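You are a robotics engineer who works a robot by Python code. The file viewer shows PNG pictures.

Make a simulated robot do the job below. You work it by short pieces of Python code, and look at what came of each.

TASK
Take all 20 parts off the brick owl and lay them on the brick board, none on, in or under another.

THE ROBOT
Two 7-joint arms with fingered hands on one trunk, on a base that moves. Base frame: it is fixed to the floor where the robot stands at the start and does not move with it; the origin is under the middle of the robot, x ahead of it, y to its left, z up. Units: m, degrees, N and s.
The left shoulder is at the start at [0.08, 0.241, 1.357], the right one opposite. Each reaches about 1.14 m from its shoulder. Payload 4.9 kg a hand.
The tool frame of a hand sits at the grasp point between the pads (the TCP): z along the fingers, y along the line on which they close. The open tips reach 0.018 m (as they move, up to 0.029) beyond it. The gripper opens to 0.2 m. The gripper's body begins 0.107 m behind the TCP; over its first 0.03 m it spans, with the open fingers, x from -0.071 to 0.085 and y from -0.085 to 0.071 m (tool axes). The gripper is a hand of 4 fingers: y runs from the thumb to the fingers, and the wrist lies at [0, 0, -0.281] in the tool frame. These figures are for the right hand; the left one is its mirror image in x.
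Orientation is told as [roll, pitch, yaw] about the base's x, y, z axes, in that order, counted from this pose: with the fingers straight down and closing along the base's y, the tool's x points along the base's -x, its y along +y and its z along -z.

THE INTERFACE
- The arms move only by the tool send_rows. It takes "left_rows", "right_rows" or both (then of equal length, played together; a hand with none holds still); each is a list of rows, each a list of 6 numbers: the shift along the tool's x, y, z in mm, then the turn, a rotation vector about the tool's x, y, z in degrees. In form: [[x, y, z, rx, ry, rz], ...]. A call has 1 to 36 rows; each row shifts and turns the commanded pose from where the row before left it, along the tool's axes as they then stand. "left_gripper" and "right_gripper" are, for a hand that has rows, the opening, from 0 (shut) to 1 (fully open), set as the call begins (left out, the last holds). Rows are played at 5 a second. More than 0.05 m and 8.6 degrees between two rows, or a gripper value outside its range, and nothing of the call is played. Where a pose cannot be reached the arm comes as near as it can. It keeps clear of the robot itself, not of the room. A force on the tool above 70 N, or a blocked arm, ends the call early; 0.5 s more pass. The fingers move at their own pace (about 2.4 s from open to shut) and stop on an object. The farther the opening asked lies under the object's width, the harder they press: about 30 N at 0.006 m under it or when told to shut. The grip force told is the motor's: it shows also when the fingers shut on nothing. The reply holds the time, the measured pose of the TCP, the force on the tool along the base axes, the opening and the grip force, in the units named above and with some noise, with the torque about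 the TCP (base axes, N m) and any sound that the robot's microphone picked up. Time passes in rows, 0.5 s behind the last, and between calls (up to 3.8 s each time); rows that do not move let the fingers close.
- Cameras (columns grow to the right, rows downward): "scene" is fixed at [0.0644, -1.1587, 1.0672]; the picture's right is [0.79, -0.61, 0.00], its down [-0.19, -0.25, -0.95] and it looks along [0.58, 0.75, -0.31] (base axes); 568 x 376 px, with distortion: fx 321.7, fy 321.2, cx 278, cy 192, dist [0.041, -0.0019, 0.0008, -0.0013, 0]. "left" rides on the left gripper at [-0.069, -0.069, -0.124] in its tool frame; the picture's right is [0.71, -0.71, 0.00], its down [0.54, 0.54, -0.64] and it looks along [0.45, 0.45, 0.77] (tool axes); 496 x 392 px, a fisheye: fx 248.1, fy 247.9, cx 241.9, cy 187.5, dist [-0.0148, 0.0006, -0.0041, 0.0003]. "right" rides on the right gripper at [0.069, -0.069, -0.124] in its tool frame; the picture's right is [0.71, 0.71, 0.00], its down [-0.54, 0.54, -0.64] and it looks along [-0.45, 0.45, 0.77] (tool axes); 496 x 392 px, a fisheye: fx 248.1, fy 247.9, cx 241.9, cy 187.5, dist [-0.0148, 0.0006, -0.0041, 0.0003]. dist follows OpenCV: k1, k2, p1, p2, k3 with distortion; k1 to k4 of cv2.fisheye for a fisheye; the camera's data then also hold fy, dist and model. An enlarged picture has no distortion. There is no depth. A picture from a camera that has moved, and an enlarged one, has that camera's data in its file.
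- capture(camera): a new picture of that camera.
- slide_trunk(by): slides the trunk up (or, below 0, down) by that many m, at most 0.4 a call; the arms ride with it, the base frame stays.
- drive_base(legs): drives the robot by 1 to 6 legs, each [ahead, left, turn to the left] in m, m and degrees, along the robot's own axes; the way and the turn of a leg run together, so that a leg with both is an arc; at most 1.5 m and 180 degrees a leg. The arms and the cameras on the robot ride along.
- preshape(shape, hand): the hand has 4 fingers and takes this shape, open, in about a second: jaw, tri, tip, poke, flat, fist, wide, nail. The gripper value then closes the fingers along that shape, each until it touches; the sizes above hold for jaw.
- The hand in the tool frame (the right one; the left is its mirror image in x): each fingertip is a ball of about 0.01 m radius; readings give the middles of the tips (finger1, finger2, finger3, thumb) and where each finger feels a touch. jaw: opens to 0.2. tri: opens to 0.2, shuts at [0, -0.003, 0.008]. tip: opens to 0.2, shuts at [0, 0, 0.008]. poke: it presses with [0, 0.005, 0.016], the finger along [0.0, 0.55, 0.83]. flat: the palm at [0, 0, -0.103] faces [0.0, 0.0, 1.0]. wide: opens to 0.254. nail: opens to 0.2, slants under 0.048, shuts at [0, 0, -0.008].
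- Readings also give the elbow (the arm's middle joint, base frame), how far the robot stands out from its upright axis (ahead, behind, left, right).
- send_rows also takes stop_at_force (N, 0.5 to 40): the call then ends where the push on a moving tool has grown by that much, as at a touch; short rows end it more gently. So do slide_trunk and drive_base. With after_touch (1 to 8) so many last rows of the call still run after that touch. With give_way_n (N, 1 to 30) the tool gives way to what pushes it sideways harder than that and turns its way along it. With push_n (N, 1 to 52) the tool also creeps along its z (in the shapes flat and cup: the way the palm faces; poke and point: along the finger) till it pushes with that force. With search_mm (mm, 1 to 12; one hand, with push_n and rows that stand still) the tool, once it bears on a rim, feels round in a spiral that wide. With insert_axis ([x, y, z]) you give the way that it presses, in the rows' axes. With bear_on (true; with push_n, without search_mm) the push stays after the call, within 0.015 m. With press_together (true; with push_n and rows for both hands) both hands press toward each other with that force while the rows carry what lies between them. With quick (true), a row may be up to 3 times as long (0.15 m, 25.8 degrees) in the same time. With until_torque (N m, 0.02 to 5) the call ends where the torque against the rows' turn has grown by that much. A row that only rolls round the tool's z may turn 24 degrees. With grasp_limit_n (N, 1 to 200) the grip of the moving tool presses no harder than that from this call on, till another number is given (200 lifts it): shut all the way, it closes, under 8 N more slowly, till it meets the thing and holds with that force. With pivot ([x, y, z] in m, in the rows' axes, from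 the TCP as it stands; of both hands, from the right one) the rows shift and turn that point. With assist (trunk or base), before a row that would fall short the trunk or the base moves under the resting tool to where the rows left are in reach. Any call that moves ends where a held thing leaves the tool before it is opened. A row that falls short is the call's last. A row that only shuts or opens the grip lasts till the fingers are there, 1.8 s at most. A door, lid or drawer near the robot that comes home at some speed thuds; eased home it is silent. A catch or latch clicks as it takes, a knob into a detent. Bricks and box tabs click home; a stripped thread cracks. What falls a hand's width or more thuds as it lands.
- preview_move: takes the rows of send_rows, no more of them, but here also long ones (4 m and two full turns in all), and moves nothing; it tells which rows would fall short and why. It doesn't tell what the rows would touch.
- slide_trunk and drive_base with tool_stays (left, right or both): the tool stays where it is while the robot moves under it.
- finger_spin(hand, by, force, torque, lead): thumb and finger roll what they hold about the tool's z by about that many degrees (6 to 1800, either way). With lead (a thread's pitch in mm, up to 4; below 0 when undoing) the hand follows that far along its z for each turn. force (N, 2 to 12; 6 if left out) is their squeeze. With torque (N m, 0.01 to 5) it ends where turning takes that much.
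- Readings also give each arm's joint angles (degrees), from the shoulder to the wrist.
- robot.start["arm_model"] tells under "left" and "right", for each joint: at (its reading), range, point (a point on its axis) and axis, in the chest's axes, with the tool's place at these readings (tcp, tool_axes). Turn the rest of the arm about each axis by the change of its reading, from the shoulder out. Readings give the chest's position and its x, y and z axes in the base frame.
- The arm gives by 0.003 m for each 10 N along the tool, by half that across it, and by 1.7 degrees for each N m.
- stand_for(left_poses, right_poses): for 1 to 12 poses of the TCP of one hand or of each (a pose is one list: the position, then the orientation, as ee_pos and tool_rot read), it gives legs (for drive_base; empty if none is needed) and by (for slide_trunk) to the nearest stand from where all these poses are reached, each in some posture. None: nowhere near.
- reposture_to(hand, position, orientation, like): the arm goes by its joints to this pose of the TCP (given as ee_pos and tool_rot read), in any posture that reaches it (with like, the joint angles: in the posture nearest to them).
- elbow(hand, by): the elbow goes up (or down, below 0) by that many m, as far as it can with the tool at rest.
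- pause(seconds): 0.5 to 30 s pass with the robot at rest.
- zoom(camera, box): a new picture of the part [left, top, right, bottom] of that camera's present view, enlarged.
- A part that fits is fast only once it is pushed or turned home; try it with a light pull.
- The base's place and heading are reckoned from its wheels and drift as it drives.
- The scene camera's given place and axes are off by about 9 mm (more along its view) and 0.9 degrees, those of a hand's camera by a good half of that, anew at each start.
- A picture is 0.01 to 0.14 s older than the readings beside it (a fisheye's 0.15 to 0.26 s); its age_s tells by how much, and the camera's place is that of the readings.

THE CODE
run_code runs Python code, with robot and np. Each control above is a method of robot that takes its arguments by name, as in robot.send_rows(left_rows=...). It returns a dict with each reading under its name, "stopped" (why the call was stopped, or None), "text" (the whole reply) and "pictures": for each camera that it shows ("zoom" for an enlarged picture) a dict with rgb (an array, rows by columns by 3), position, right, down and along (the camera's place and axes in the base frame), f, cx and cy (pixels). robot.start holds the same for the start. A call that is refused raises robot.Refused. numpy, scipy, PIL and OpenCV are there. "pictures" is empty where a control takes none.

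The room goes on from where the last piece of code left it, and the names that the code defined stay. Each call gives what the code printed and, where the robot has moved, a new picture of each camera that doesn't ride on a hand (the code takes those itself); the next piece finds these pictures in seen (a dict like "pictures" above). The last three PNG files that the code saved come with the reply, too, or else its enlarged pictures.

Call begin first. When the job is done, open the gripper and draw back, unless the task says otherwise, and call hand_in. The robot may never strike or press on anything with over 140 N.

Request:
begin()

```text
The code runs in /workdir/runs/start0.
time_s: 0.0
left_ee_pos: [0.5614, 0.4061, 1.1439]
left_tool_rot: [-0.1, 0.0, 0.0]
left_contact_force: [0.2, -0.5, -1.0]
left_wrist_torque: [0.0, 0.0, -0.02]
left_grip_width: 0.2
left_grasp_force: 0.1
left_shape: jaw
left_fingertips: [[-0.1107, 0.0, 0.0081], [0.0001, 0.1095, 0.0079], [0.1098, 0.0004, 0.0078], [-0.0004, -0.1099, 0.0077]]
left_joint angles: [-37.2, 89.2, 78.9, 121.6, -94.3, -99.8, 5.4]
left_elbow: [0.4606, 0.0036, 1.3621]
right_ee_pos: [0.5661, -0.6156, 1.101]
right_tool_rot: [-0.3, 0.1, 0.0]
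right_contact_force: [1.3, 0.3, 0.1]
right_wrist_torque: [0.0, 0.03, -0.02]
right_grip_width: 0.1998
right_grasp_force: 0.0
right_shape: jaw
right_fingertips: [[0.1085, -0.0002, 0.0077], [-0.0006, 0.1093, 0.0072], [-0.1087, 0.0, 0.0083], [0.0, -0.1096, 0.0077]]
right_joint angles: [83.0, 69.2, -66.4, 103.4, 73.0, -115.8, -78.1]
right_elbow: [0.1691, -0.6587, 1.214]
trunk travel left (down, up): [-0.375, 0.465]
robot x, y, heading: [0.0003, -0.0019, -0.1]
stands out: [0.686, 0.299, 0.526, 0.737]
chest position: [0.0216, 0.0033, 1.3599]
chest axes: [[0.9999, -0.0002, -0.0158], [0.0001, 1.0, -0.0023], [0.0158, 0.0023, 0.9999]]
at 0 s; pictures: scene
```

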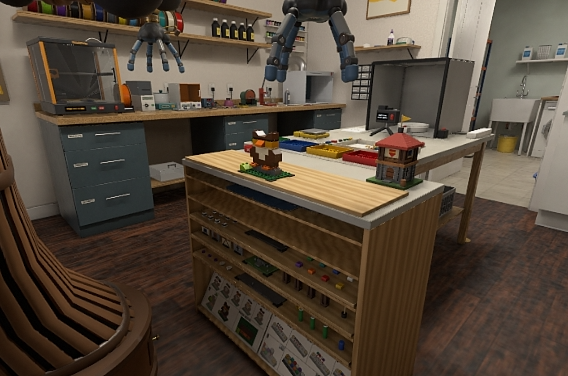

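```python
from PIL import Image
import cv2, json
print(robot.start.keys())
print({k:v for k,v in robot.start['pictures']['scene'].items() if k!='rgb'})
z=robot.zoom(camera='scene', box=[215,115,315,195])
Image.fromarray(z['pictures']['zoom']['rgb']).save('z1.png')
print(z['text'])
print({k:v for k,v in z['pictures']['zoom'].items() if k!='rgb'})
for c in ['left','right']:
    r=robot.capture(camera=c)
    Image.fromarray(r['pictures'][c]['rgb']).save(c+'.png')
    print({k:v for k,v in r['pictures'][c].items() if k!='rgb'})
```

```text
dict_keys(['stopped', 'text', 'time_s', 'left_ee_pos', 'left_tool_rot', 'left_contact_force', 'left_wrist_torque', 'left_grip_width', 'left_grasp_force', 'left_shape', 'left_fingertips', 'left_joint angles', 'left_elbow', 'right_ee_pos', 'right_tool_rot', 'right_contact_force', 'right_wrist_torque', 'right_grip_width', 'right_grasp_force', 'right_shape', 'right_fingertips', 'right_joint angles', 'right_elbow', 'trunk travel left (down, up)', 'robot x, y, heading', 'stands out', 'chest position', 'chest axes', 'pictures', 'arm_model'])
{'position': array([ 0.0644, -1.1587,  1.0672]), 'right': array([ 0.7903, -0.6127,  0.    ]), 'down': array([-0.1911, -0.2466, -0.9501]), 'along': array([ 0.5821,  0.7509, -0.312 ]), 'f': 321.7, 'cx': 278.0, 'cy': 192.0, 'fy': 321.2, 'dist': array([ 0.041 , -0.0019,  0.0008, -0.0013,  0.    ]), 'model': 'radial', 'age_s': 0.048}
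4.71 times; it has an f, cx and cy of its own
{'position': array([ 0.0644, -1.1587,  1.0672]), 'right': array([ 0.7903, -0.6127,  0.    ]), 'down': array([-0.1911, -0.2466, -0.9501]), 'along': array([ 0.5821,  0.7509, -0.312 ]), 'f': 1514.9, 'cx': 344.7, 'cy': 362.4, 'age_s': 0.048}
{'position': array([0.6319, 0.337 , 1.2686]), 'right': array([-0.7073, -0.7069,  0.0024]), 'down': array([-0.5414,  0.544 ,  0.6411]), 'along': array([-0.4546,  0.452 , -0.7675]), 'f': 248.1, 'cx': 241.9, 'cy': 187.5, 'fy': 247.9, 'dist': array([-0.0148,  0.0006, -0.0041,  0.0003]), 'model': 'fisheye', 'age_s': 0.22}
{'position': array([ 0.4991, -0.6844,  1.2239]), 'right': array([-0.7073,  0.707 , -0.0011]), 'down': array([0.5419, 0.5431, 0.6414]), 'along': array([ 0.454 ,  0.453 , -0.7671]), 'f': 248.1, 'cx': 241.9, 'cy': 187.5, 'fy': 247.9, 'dist': array([-0.0148,  0.0006, -0.0041,  0.0003]), 'model': 'fisheye', 'age_s': 0.231}
at 0 s; pictures: z1.png, left.png, right.png
```

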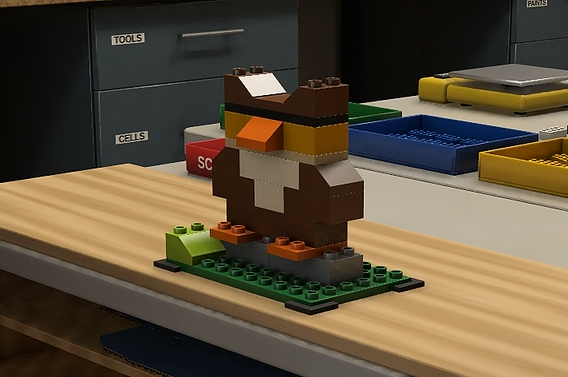

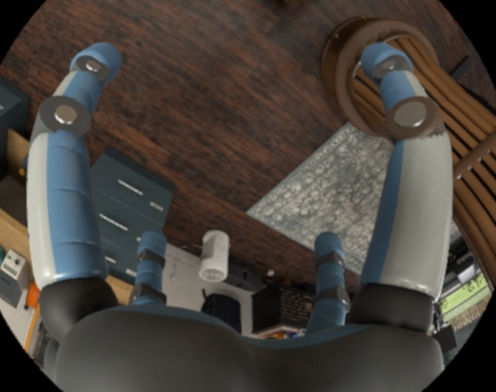

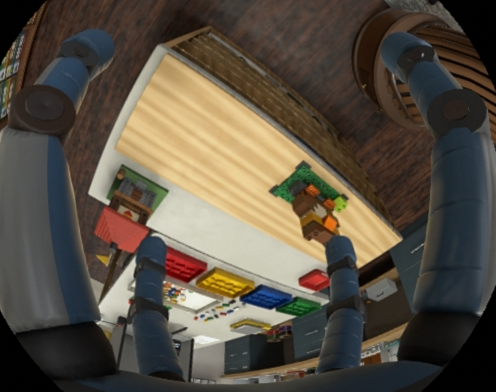

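```python
def save(p,name,scale=1):
    im=Image.fromarray(p['rgb'])
    if scale!=1: im=im.resize((int(im.width*scale),int(im.height*scale)),Image.LANCZOS)
    im.save(name)
z=robot.zoom(camera='scene', box=[232,124,302,186]); zs1=z['pictures']['zoom']; save(zs1,'z1.png',2)
z=robot.zoom(camera='right', box=[260,150,370,250]); zr1=z['pictures']['zoom']; save(zr1,'z2.png',2)
z=robot.zoom(camera='scene', box=[170,100,460,376]); save(z['pictures']['zoom'],'z3.png',2)
print({k:v for k,v in zr1.items() if k!='rgb'}, zr1['rgb'].shape)
print(robot.start['arm_model'])
```

```text
{'position': array([ 0.4991, -0.6844,  1.2239]), 'right': array([-0.7073,  0.707 , -0.0011]), 'down': array([0.5419, 0.5431, 0.6414]), 'along': array([ 0.454 ,  0.453 , -0.7671]), 'f': 967.8, 'cx': -70.7, 'cy': 191.3, 'age_s': 0.231} (496, 496, 3)
{'left': {'at': [-37.22, 89.16, 78.89, 121.57, -94.26, -99.84, 5.43], 'range': [[-107.0, 107.0], [-66.0, 124.0], [-147.0, 147.0], [2.0, 147.0], [-164.0, 164.0], [-115.0, 115.0], [-172.0, 172.0]], 'point': [[0.0569, 0.2376, 0.1103], [0.0586, 0.2379, 0.0], [0.1655, 0.1567, -0.0005], [0.4393, -0.0003, 0.0068], [0.4919, 0.1247, 0.0343], [0.5165, 0.4, 0.0836], [0.5187, 0.4001, 0.0136]], 'axis': [[-0.0158, -0.0023, 0.9999], [-0.6048, -0.7963, -0.0113], [-0.7964, 0.6048, 0.0036], [-0.1205, -0.1645, 0.979], [-0.0879, -0.9805, -0.1755], [0.995, -0.0947, 0.0307], [-0.0311, -0.0019, 0.9995]], 'slides': [False, False, False, False, False, False, False], 'tcp': [0.5253, 0.4005, -0.197], 'tool_axes': [[-0.9995, 0.0001, -0.0311], [0.0001, 1.0, 0.0019], [0.0311, 0.0019, -0.9995]]}, 'right': {'at': [82.99, 69.24, -66.35, 103.4, 72.98, -115.75, -78.09], 'range': [[-107.0, 107.0], [-66.0, 124.0], [-147.0, 147.0], [2.0, 147.0], [-164.0, 164.0], [-115.0, 115.0], [-172.0, 172.0]],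 'point': [[0.0569, -0.2443, 0.1092], [0.0586, -0.244, -0.0011], [0.0747, -0.3684, -0.0487], [0.1503, -0.6599, -0.1436], [0.2785, -0.6731, -0.0933], [0.5221, -0.621, 0.0362], [0.5242, -0.6209, -0.0338]], 'axis': [[0.0158, 0.0023, -0.9999], [-0.9924, -0.122, -0.0159], [0.1197, -0.9273, -0.3547], [-0.3719, -0.3732, 0.85], [0.8678, 0.1854, 0.4611], [0.2064, -0.9785, 0.0051], [0.0302, 0.0012, -0.9995]], 'slides': [False, False, False, False, False, False, False], 'tcp': [0.5306, -0.6207, -0.2444], 'tool_axes': [[-0.9995, 0.0, -0.0302], [-0.0001, 1.0, 0.0012], [0.0302, 0.0012, -0.9995]]}}
at 0 s; pictures: z1.png, z2.png, z3.png
```

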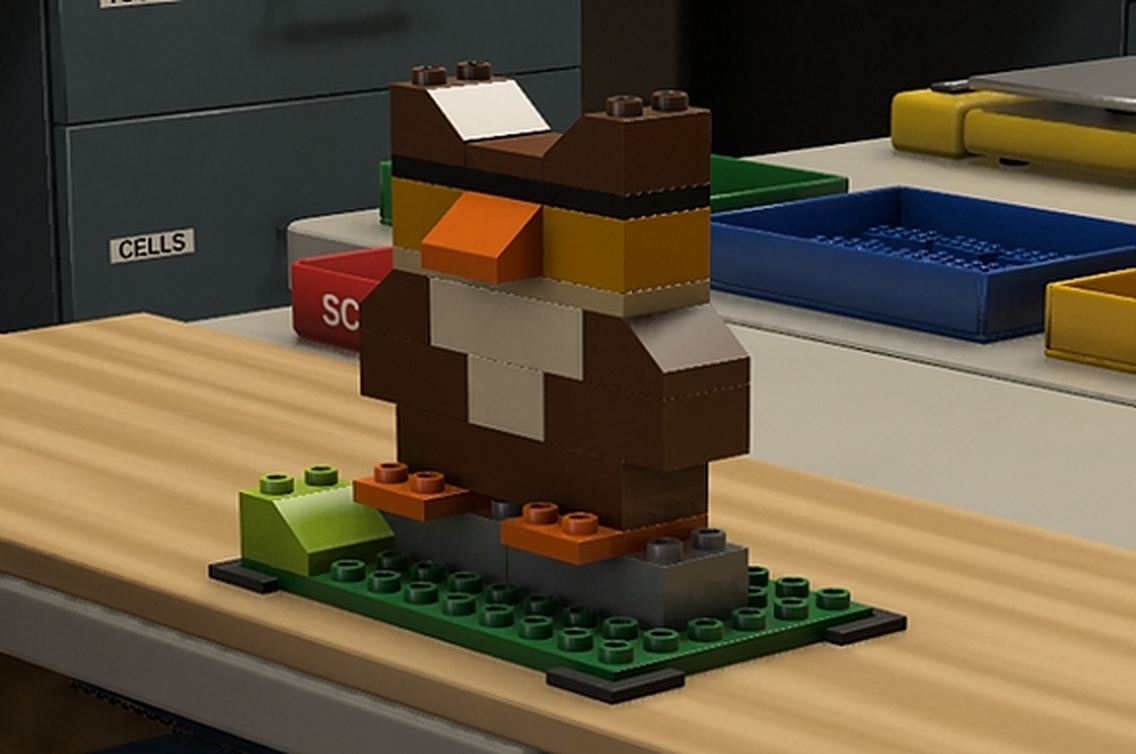

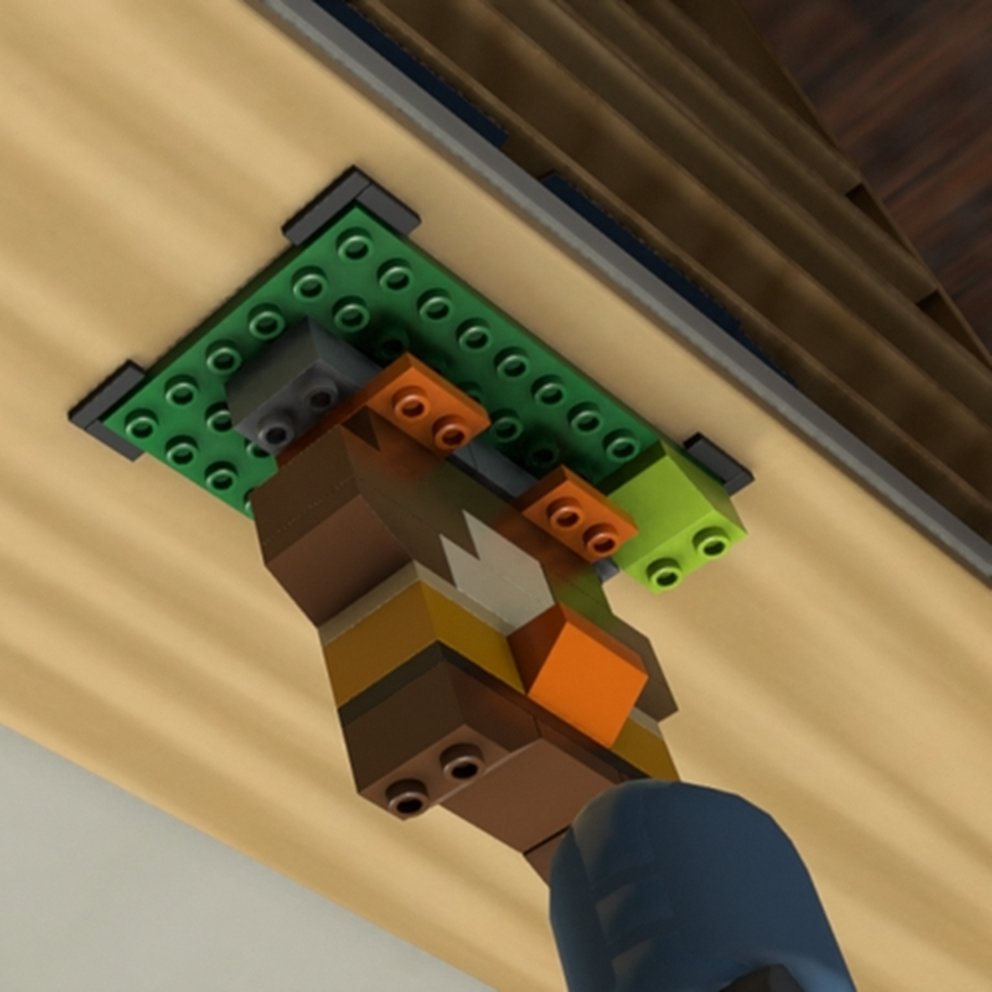

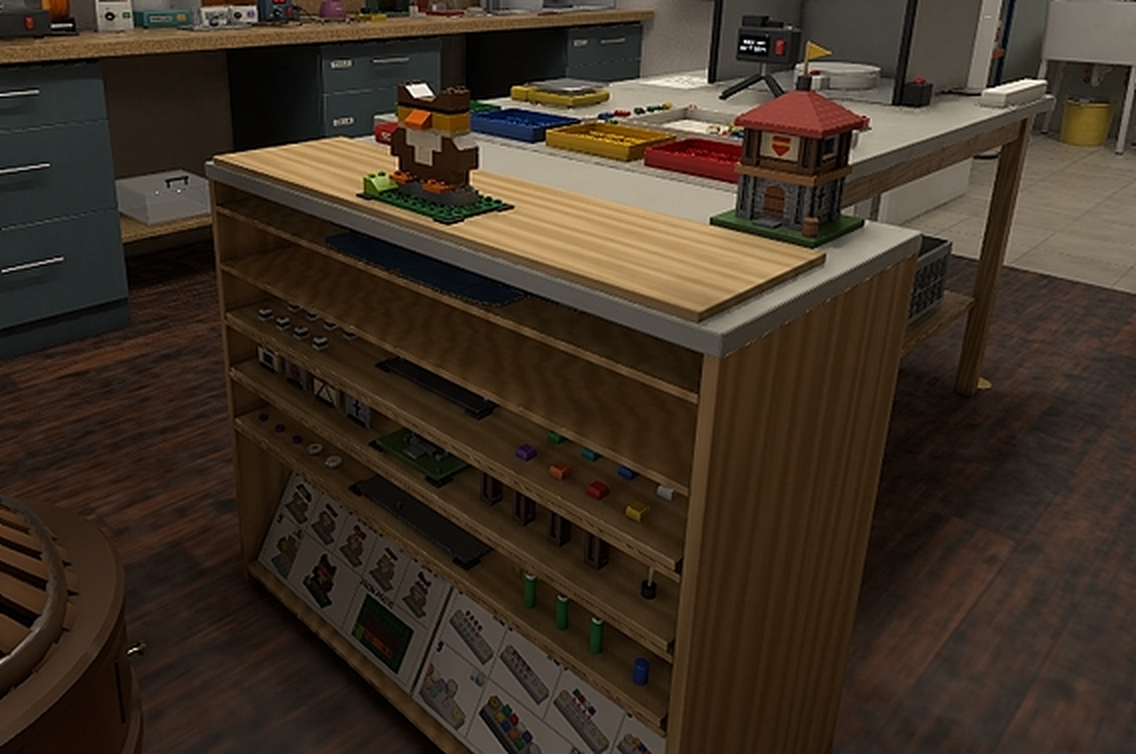

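```python
z=robot.zoom(camera='scene', box=[196,268,276,356]); save(z['pictures']['zoom'],'z1.png',3)
z=robot.zoom(camera='scene', box=[240,126,290,160]); save(z['pictures']['zoom'],'z2.png',2)
z=robot.zoom(camera='scene', box=[234,152,300,186]); save(z['pictures']['zoom'],'z3.png',2)
```

```text
at 0 s; pictures: z1.png, z2.png, z3.png
```

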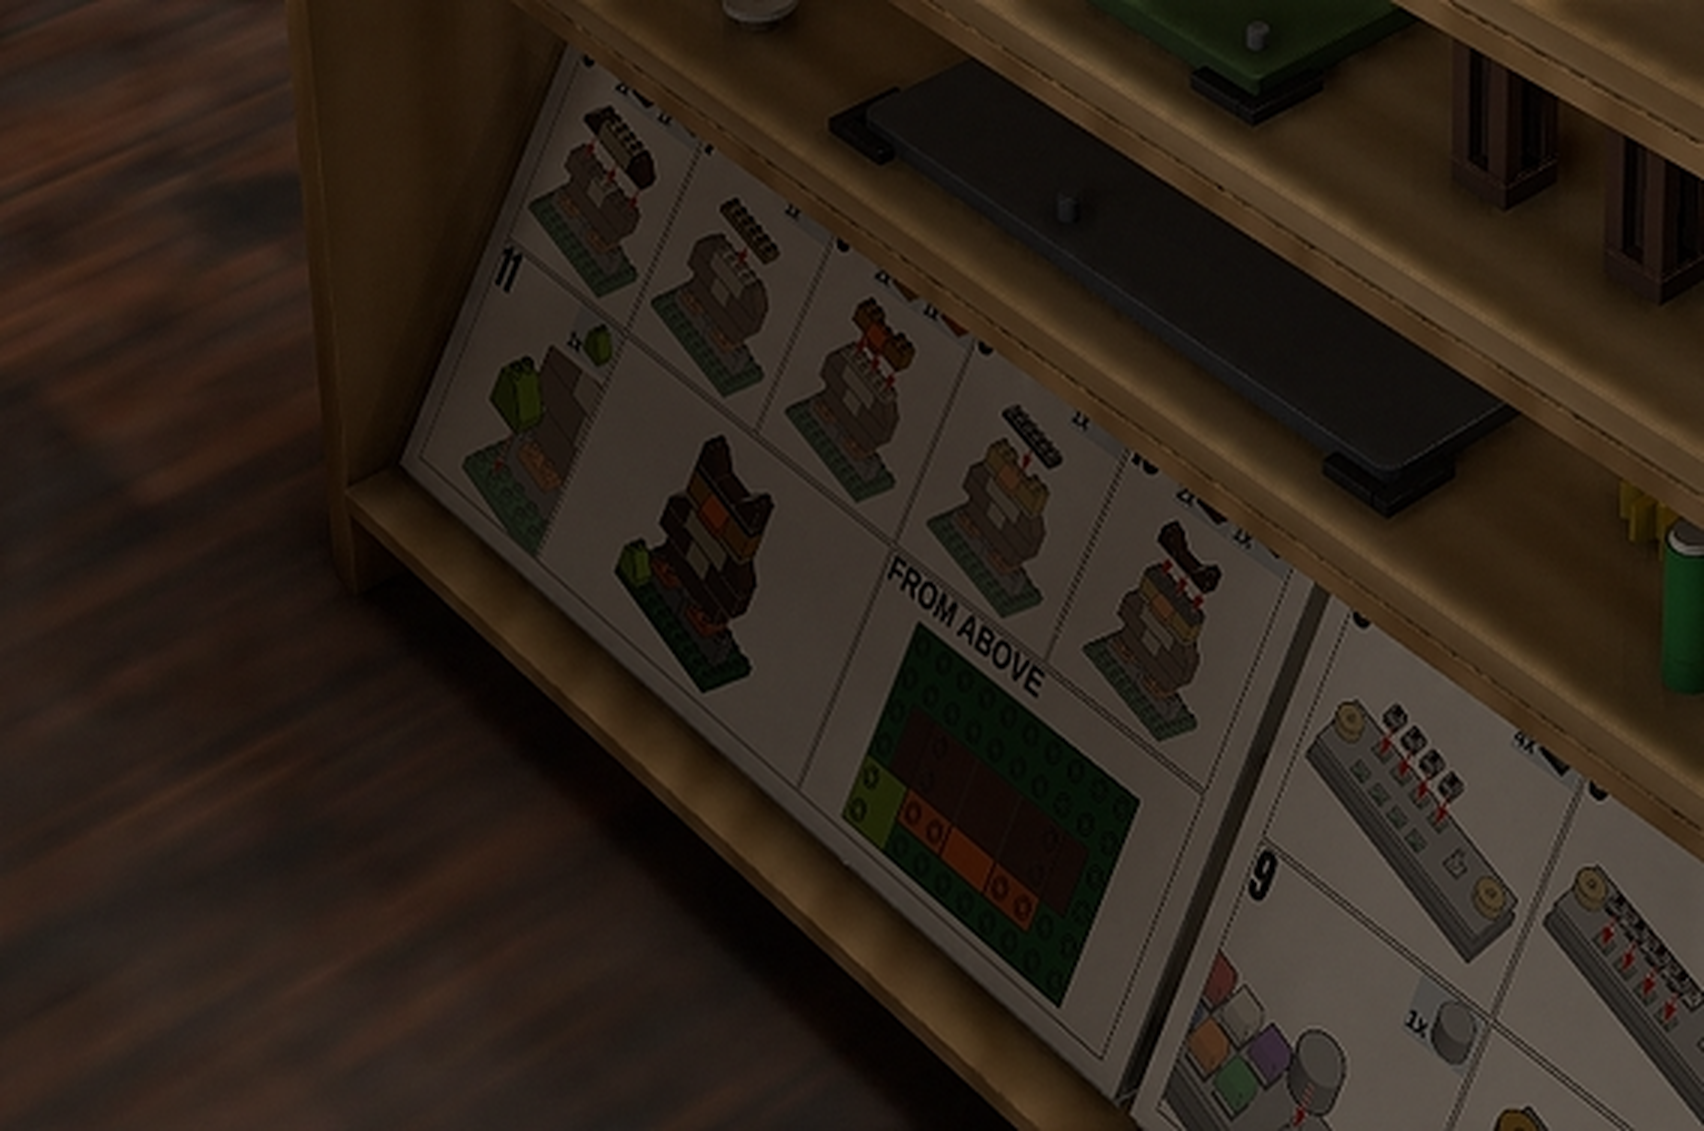

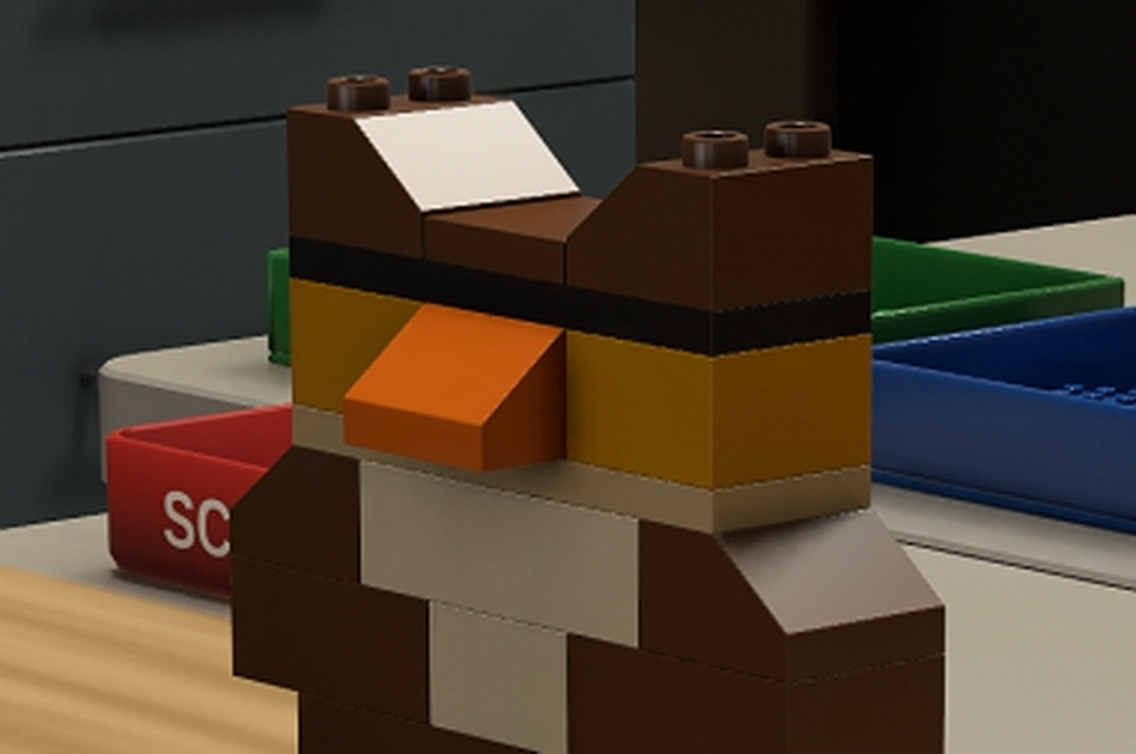

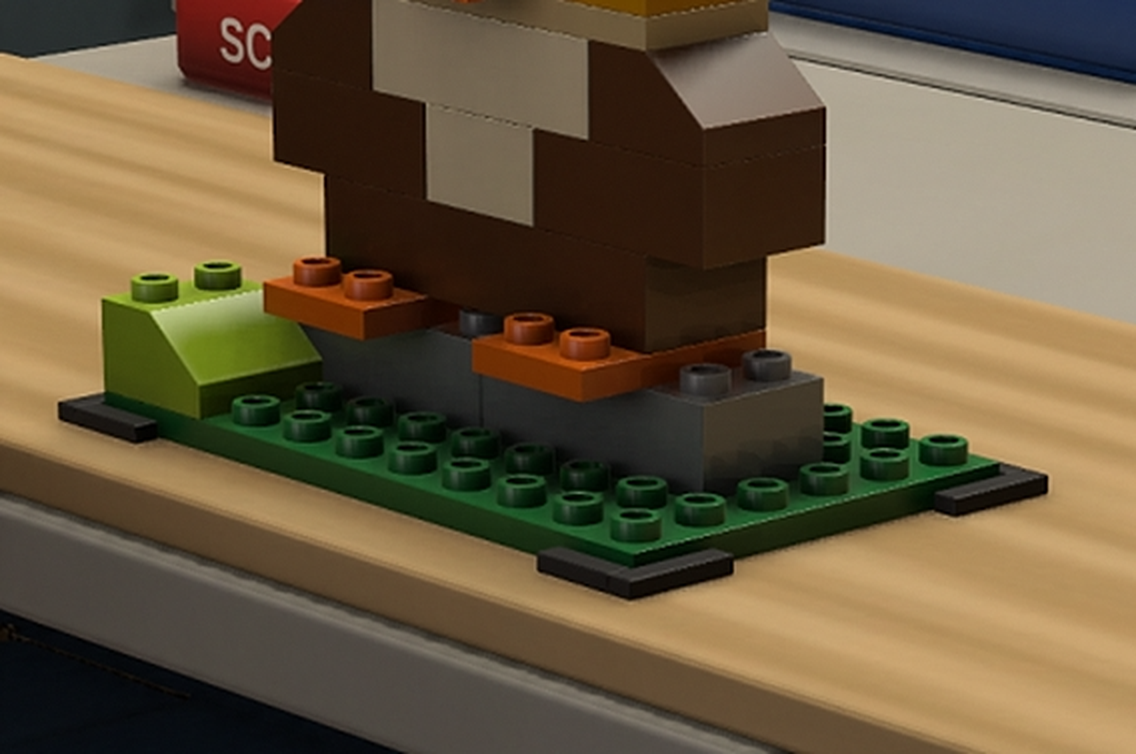

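```python
from scipy.spatial.transform import Rotation as Rot
from scipy.optimize import least_squares
def ray(p,u,v):
    fx=p['f']; fy=p.get('fy',fx)
    if 'model' in p:
        K=np.array([[fx,0,p['cx']],[0,fy,p['cy']],[0,0,1.]])
        pts=np.array([[[u,v]]],float)
        if p['model']=='fisheye': x,y=cv2.fisheye.undistortPoints(pts,K,np.array(p['dist'],float))[0,0]
        else: x,y=cv2.undistortPoints(pts,K,np.array(p['dist'],float))[0,0]
    else: x,y=(u-p['cx'])/fx,(v-p['cy'])/fy
    d=p['right']*x+p['down']*y+p['along']
    return np.array(p['position']),d/np.linalg.norm(d)
def proj(p,X):
    X=np.atleast_2d(X)-p['position']
    c=np.stack([X@p['right'],X@p['down'],X@p['along']],1)
    fx=p['f']; fy=p.get('fy',fx)
    if 'model' in p:
        if p['model']=='fisheye':
            r=np.hypot(c[:,0],c[:,1]); th=np.arctan2(r,c[:,2]); k=p['dist']
            td=th*(1+k[0]*th**2+k[1]*th**4+k[2]*th**6+k[3]*th**8)
            return np.stack([p['cx']+fx*td*c[:,0]/r,p['cy']+fy*td*c[:,1]/r],1)
        K=np.array([[fx,0,p['cx']],[0,fy,p['cy']],[0,0,1.]])
        return cv2.projectPoints(c,np.zeros(3),np.zeros(3),K,np.array(p['dist'],float))[0][:,0]
    return np.stack([p['cx']+fx*c[:,0]/c[:,2],p['cy']+fy*c[:,1]/c[:,2]],1)
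def tri(rays):
    A=np.zeros((3,3));b=np.zeros(3)
    for o,d in rays:
        M=np.eye(3)-np.outer(d,d);A+=M;b+=M@o
    X=np.linalg.solve(A,b)
    return X,[np.linalg.norm(np.cross(X-o,d)) for o,d in rays]
def onz(p,u,v,z):
    o,d=ray(p,u,v); return o+d*(z-o[2])/d[2]
prs=[((354,243),(615,648)),((620,445),(348,567)),((140,425),(832,595)),((462,762),(624,100)),((407,797),(669,95)),((714,543),(276,480)),((665,575),(321,471)),((411,404),(579,519))]
for a,b in prs:
    X,e=tri([ray(zr1,a[0]/2,a[1]/2),ray(zs1,b[0]/2,b[1]/2)]); print(X.round(4),np.round(e,4))
sc=robot.start['pictures']['scene']; 
pr=robot.capture(camera='right')['pictures']['right']
for u,v in [(165,54),(402,238),(116,148)]: print(onz(pr,u,v,0.84).round(3))
```

```text
[ 0.6261 -0.3841  0.803 ] [0.0091 0.0091]
[ 0.6139 -0.2762  0.8061] [0.0109 0.0109]
[ 0.7091 -0.3711  0.7997] [0.0083 0.0083]
[ 0.6576 -0.3449  0.9356] [0.0107 0.0107]
[ 0.6744 -0.3419  0.9349] [0.0106 0.0106]
[ 0.6098 -0.2459  0.8264] [0.0119 0.0119]
[ 0.6265 -0.243   0.8257] [0.0116 0.0116]
[ 0.6396 -0.3493  0.8284] [0.0099 0.0099]
[ 0.621 -0.731  0.84 ]
[0.524 0.027 0.84 ]
[ 0.829 -0.703  0.84 ]
at 0 s; pictures: none, as the robot has not moved
```

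```python
import time
np.set_printoptions(suppress=True,precision=4,linewidth=160)
R0=np.diag([-1.,1,-1])
def rpy2R(r): return Rot.from_euler('xyz',r,degrees=True).as_matrix()@R0
def R2rpy(R): return Rot.from_matrix(R@R0).as_euler('xyz',degrees=True)
S=dict(robot.start)
def upd(r):
    for k,v in r.items():
        if k not in('pictures',): S[k]=v
    return r
def pose(h): return np.array(S[h+'_ee_pos'],float),rpy2R(S[h+'_tool_rot'])
def mkrows(p0,Ra,p1,Rb,mm=40,deg=7,n=None):
    rv=Rot.from_matrix(Ra.T@Rb).as_rotvec()
    if n is None: n=int(max(1,np.ceil(np.linalg.norm(p1-p0)*1000/mm),np.ceil(np.degrees(np.linalg.norm(rv))/deg)))
    rows=[];R=Ra.copy();dR=Rot.from_rotvec(rv/n).as_matrix()
    for i in range(n):
        rows.append([float(x) for x in list(R.T@(p1-p0)/n*1000)+list(np.degrees(rv/n))]);R=R@dR
    return rows
def brief(h):
    print(h,'t',S['time_s'],'pos',np.array(S[h+'_ee_pos']),'rot',S[h+'_tool_rot'],'F',S[h+'_contact_force'],'T',S[h+'_wrist_torque'],'w',S[h+'_grip_width'],'gf',S[h+'_grasp_force'],'stop',S.get('stopped'))
def move(h,p=None,R=None,mm=40,deg=7,g=None,quiet=False,**kw):
    p0,Ra=pose(h)
    p=p0 if p is None else np.array(p,float)
    if R is None: R=Ra
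    elif np.shape(R)==(3,): R=rpy2R(R)
    rows=mkrows(p0,Ra,p,R,mm,deg)
    for i in range(0,len(rows),36):
        a={h+'_rows':rows[i:i+36]}
        if g is not None: a[h+'_gripper']=float(g)
        r=upd(robot.send_rows(**a,**kw))
        if r['stopped']: print('STOPPED',r['stopped']);break
    if not quiet: brief(h)
    return r
def prev(h,p,R):
    p0,Ra=pose(h)
    if np.shape(R)==(3,): R=rpy2R(R)
    r=robot.preview_move(**{h+'_rows':mkrows(p0,Ra,np.array(p,float),R)}); return r['text']
print(robot.stand_for(left_poses=[[0.66,-0.3,0.85,0,0,-82]],right_poses=[[0.66,-0.3,0.85,0,0,98],[0.66,-0.3,0.85,0,0,-82],[0.7,-0.7,0.8,0,0,0]])['text'])
for y in (-90,90,180): print(y,prev('right',[0.5,-0.5,1.15],[0,0,y]))
```

```text
legs: [[0.15, -0.075, 0.0]]
by: 0.0
-90 every row is in reach
right fingertips at the last pose, as now bent (base frame): [[0.498, -0.392, 1.142], [0.607, -0.501, 1.142], [0.498, -0.61, 1.142], [0.388, -0.501, 1.142]]
90 every row is in reach
right fingertips at the last pose, as now bent (base frame): [[0.498, -0.61, 1.142], [0.389, -0.501, 1.142], [0.498, -0.392, 1.142], [0.608, -0.501, 1.142]]
180 right hand would fall short: row 17, 18, 19, 20, 21, 22, 23, 24, 25, 26 (row 17: joint 7 at its end (1 is at the shoulder); short by 0.006 m and 7.0 degrees; another posture of the arm reaches the last pose; with assist the robot looks for a place from which the rows are in reach)
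right fingertips at the last pose, as now bent (base frame): [[0.607, -0.502, 1.142], [0.498, -0.61, 1.141], [0.389, -0.501, 1.141], [0.498, -0.391, 1.142]]
at 0 s; pictures: scene
```

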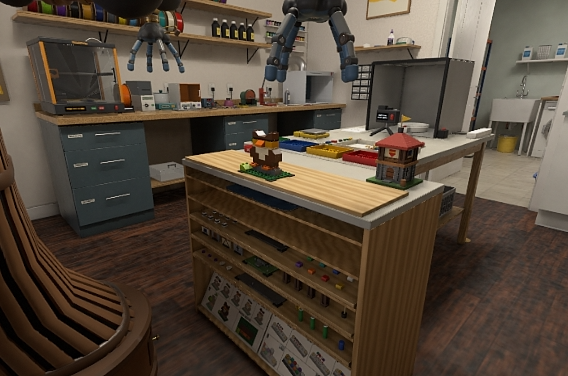

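```python
r=move('right',[0.45,-0.55,1.16],[0,0,-105])
print(r['text'])
p=robot.capture(camera='right')['pictures']['right'];save(p,'a.png',2)
```

```text
right t 4.3 pos [ 0.4468 -0.5514  1.16  ] rot [0.3, 0.1, -104.9] F [0.5, 0.7, -0.2] T [-0.03, 0.01, 0.02] w 0.1998 gf 0.1 stop None
time_s: 4.3
left_ee_pos: [0.5621, 0.4045, 1.1435]
left_tool_rot: [-0.2, 0.1, 0.0]
left_contact_force: [0.4, -0.3, -0.1]
left_wrist_torque: [-0.02, -0.01, -0.02]
left_grip_width: 0.2
left_grasp_force: 0.1
left_shape: jaw
left_fingertips: [[-0.1107, 0.0, 0.0081], [0.0001, 0.1095, 0.0079], [0.1098, 0.0004, 0.0078], [-0.0004, -0.1099, 0.0077]]
left_joint angles: [-37.2, 89.4, 78.5, 121.4, -94.7, -100.1, 5.6]
left_elbow: [0.4635, 0.0026, 1.3588]
right_ee_pos: [0.4468, -0.5514, 1.16]
right_tool_rot: [0.3, 0.1, -104.9]
right_contact_force: [0.5, 0.7, -0.2]
right_wrist_torque: [-0.03, 0.01, 0.02]
right_grip_width: 0.1998
right_grasp_force: 0.1
right_shape: jaw
right_fingertips: [[0.1085, -0.0002, 0.0077], [-0.0006, 0.1093, 0.0072], [-0.1087, 0.0, 0.0083], [0.0, -0.1096, 0.0077]]
right_joint angles: [100.5, 91.2, -77.7, 124.4, 97.8, -98.3, 39.6]
right_elbow: [0.0387, -0.6871, 1.3694]
right joints allow a turn about the tool's z of: [130.0, -210.0]
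trunk travel left (down, up): [-0.375, 0.465]
robot x, y, heading: [0.0003, -0.0019, -0.1]
stands out: [0.682, 0.299, 0.526, 0.761]
chest position: [0.0209, 0.0033, 1.3535]
chest axes: [[0.9999, -0.0002, -0.0151], [0.0002, 1.0, -0.0024], [0.0151, 0.0024, 0.9999]]
at 4 s; pictures: scene, a.png
```

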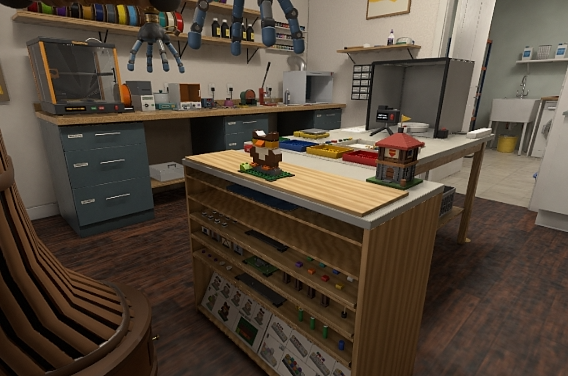

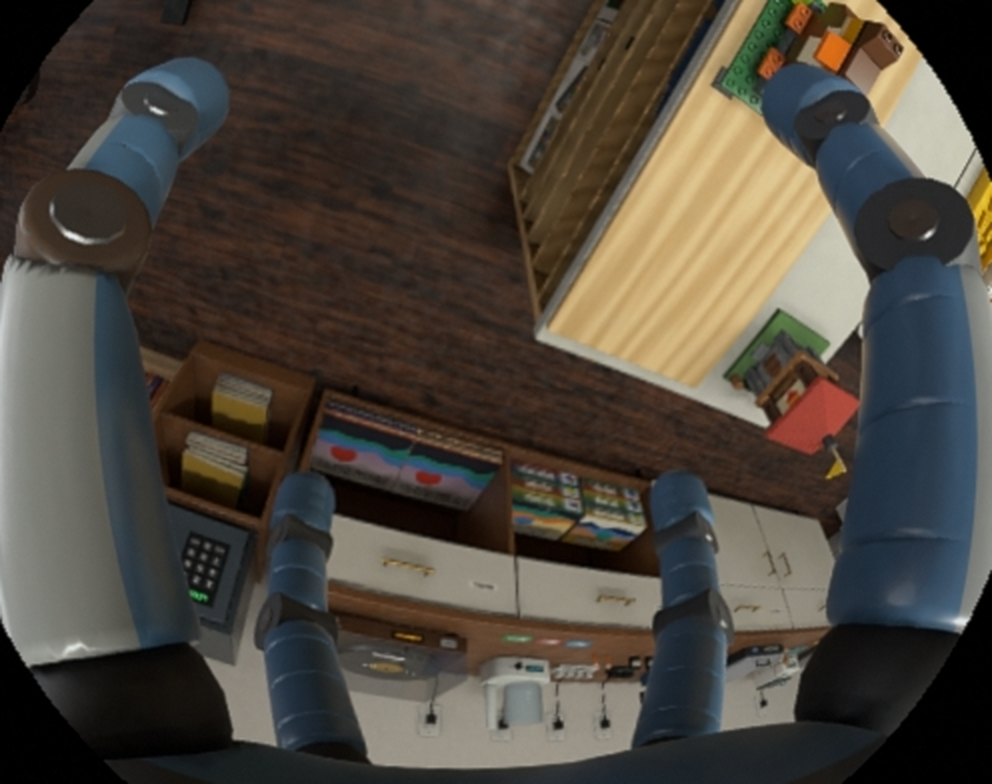

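```python
for u,v in [(320,390),(200,345),(510,165),(180,15)]: print(onz(p,u/2,v/2,0).round(3))
for u,v in [(540,338),(698,386),(550,333),(750,0)]: print(onz(p,u/2,v/2,0.79).round(3))
r=upd(robot.drive_base(legs=[[0.06,-0.34,0],[0,0,8]]))
print(r['text'])
```

```text
[ 0.468 -1.752  0.   ]
[-0.015 -1.784  0.   ]
[ 0.645 -0.742  0.   ]
[-0.381 -0.716  0.   ]
[ 0.639 -0.738  0.79 ]
[ 0.883 -0.691  0.79 ]
[ 0.645 -0.726  0.79 ]
[ 0.594 -0.272  0.79 ]
time_s: 8.1
left_ee_pos: [0.5609, 0.1327, 1.1451]
left_tool_rot: [-0.1, 0.1, 8.1]
left_contact_force: [-0.3, -0.5, 0.6]
left_wrist_torque: [-0.02, -0.03, 0.02]
left_grip_width: 0.2
left_grasp_force: 0.0
left_shape: jaw
left_fingertips: [[-0.1107, 0.0, 0.0081], [0.0001, 0.1095, 0.0079], [0.1098, 0.0004, 0.0078], [-0.0004, -0.1099, 0.0077]]
left_joint angles: [-35.7, 89.3, 79.4, 119.6, -94.2, -100.0, 5.8]
left_elbow: [0.5229, -0.2679, 1.3553]
right_ee_pos: [0.5821, -0.8289, 1.1588]
right_tool_rot: [0.1, 0.3, -97.0]
right_contact_force: [-1.1, -0.5, 0.2]
right_wrist_torque: [-0.02, -0.02, -0.01]
right_grip_width: 0.1998
right_grasp_force: 0.1
right_shape: jaw
right_fingertips: [[0.1085, -0.0002, 0.0077], [-0.0006, 0.1093, 0.0072], [-0.1087, 0.0, 0.0083], [0.0, -0.1096, 0.0077]]
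right_joint angles: [98.9, 91.8, -77.8, 124.5, 98.0, -98.5, 41.2]
right_elbow: [0.2124, -1.0177, 1.3756]
trunk travel left (down, up): [-0.37, 0.47]
robot x, y, heading: [0.0621, -0.3419, 8.1]
stands out: [0.682, 0.3, 0.523, 0.775]
chest position: [0.0759, -0.3517, 1.3519]
chest axes: [[0.9901, 0.1403, -0.0089], [-0.1403, 0.9901, 0.0071], [0.0098, -0.0058, 0.9999]]
at 8 s; pictures: scene
```

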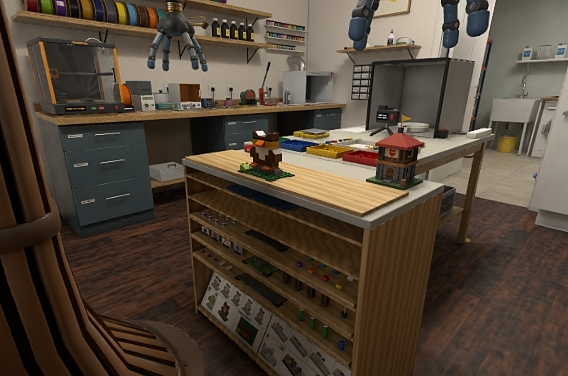

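```python
r=upd(robot.preshape(shape='tip',hand='right')); print(S['right_fingertips'])
r=move('right',[0.66,-0.32,1.08],[0,0,-82])
time.sleep(0.3)
p=robot.capture(camera='right')['pictures']['right'];save(p,'a.png',2)
print(S['right_joint angles'],S['right_elbow'])
```

```text
[[0.1423, 0.0, -0.0096], [-0.0006, 0.1093, 0.0072], [-0.1428, -0.0008, -0.0106], [0.0, -0.1096, 0.0077]]
right t 13.0 pos [ 0.6596 -0.3164  1.0784] rot [-0.1, -0.5, -82.1] F [0.9, 0.4, 0.1] T [0.01, 0.0, -0.05] w 0.1995 gf 0.0 stop None
[32.9, 90.5, -89.3, 114.1, 90.1, -91.1, 81.4] [0.6009, -0.7222, 1.3606]
at 13 s; pictures: scene, a.png
```

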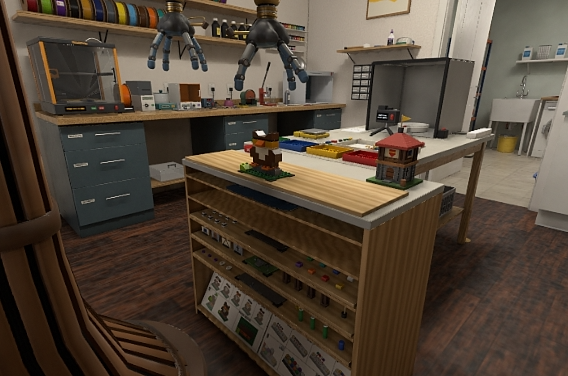

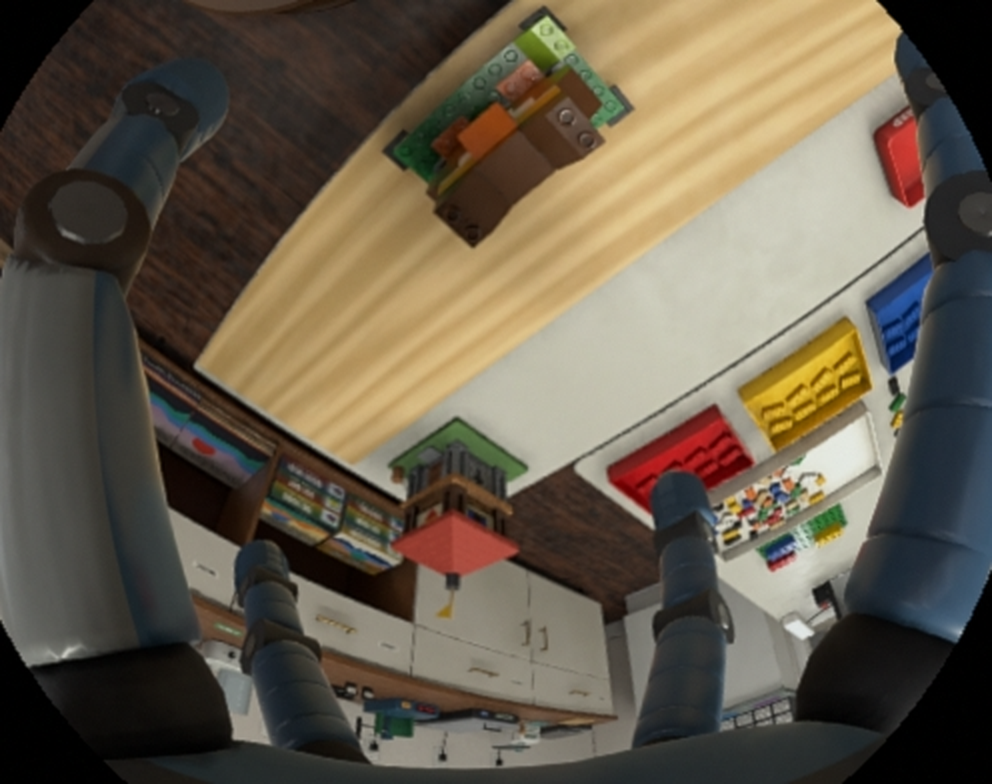

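```python
def look(h,X,rad,name=None,scale=2):
    p=robot.capture(camera=h)['pictures'][h]
    uv=proj(p,X)[0]; d=np.linalg.norm(np.array(X)-p['position']); s=max(p['f']*rad/d,20)
    W,H=p['rgb'].shape[1],p['rgb'].shape[0]
    box=[max(0,uv[0]-s),max(0,uv[1]-s),min(W,uv[0]+s),min(H,uv[1]+s)]
    z=robot.zoom(camera=h,box=[int(round(b)) for b in box])['pictures']['zoom']
    if h!='scene': z['hp']=pose(h)
    if name: save(z,name,scale)
    return z
def settle(t=0.5): return upd(robot.pause(seconds=t))
OC=np.array([0.655,-0.305,0.85])
V=[]
move('right',[0.60,-0.30,1.04],[0,0,-82]);settle();V.append(look('right',OC,0.11,'a.png'))
move('right',[0.64,-0.36,1.04],[0,0,0]);settle();V.append(look('right',OC,0.11,'b.png'))
move('right',[0.72,-0.32,1.04],[0,0,85]);settle();V.append(look('right',OC,0.11,'c.png'))
print(S['right_joint angles'],S['right_elbow'])
```

```text
right t 14.0 pos [ 0.6288 -0.3082  1.0585] rot [0.0, 0.0, -81.7] F [0.4, 0.2, 0.5] T [-0.02, 0.0, -0.02] w 0.1995 gf 0.1 stop None
right t 17.4 pos [ 0.6391 -0.3614  1.0394] rot [0.0, 0.2, 0.2] F [0.7, -0.8, -0.3] T [0.02, 0.02, -0.02] w 0.1995 gf 0.0 stop None
right t 21.0 pos [ 0.7203 -0.319   1.0396] rot [0.1, -0.1, 85.1] F [-0.7, -0.2, -0.5] T [-0.02, 0.03, 0.01] w 0.1995 gf 0.0 stop None
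[31.9, 88.7, -93.6, 104.9, 87.2, -87.0, -94.0] [0.6026, -0.7145, 1.3498]
at 21 s; pictures: scene, a.png, b.png, c.png
```

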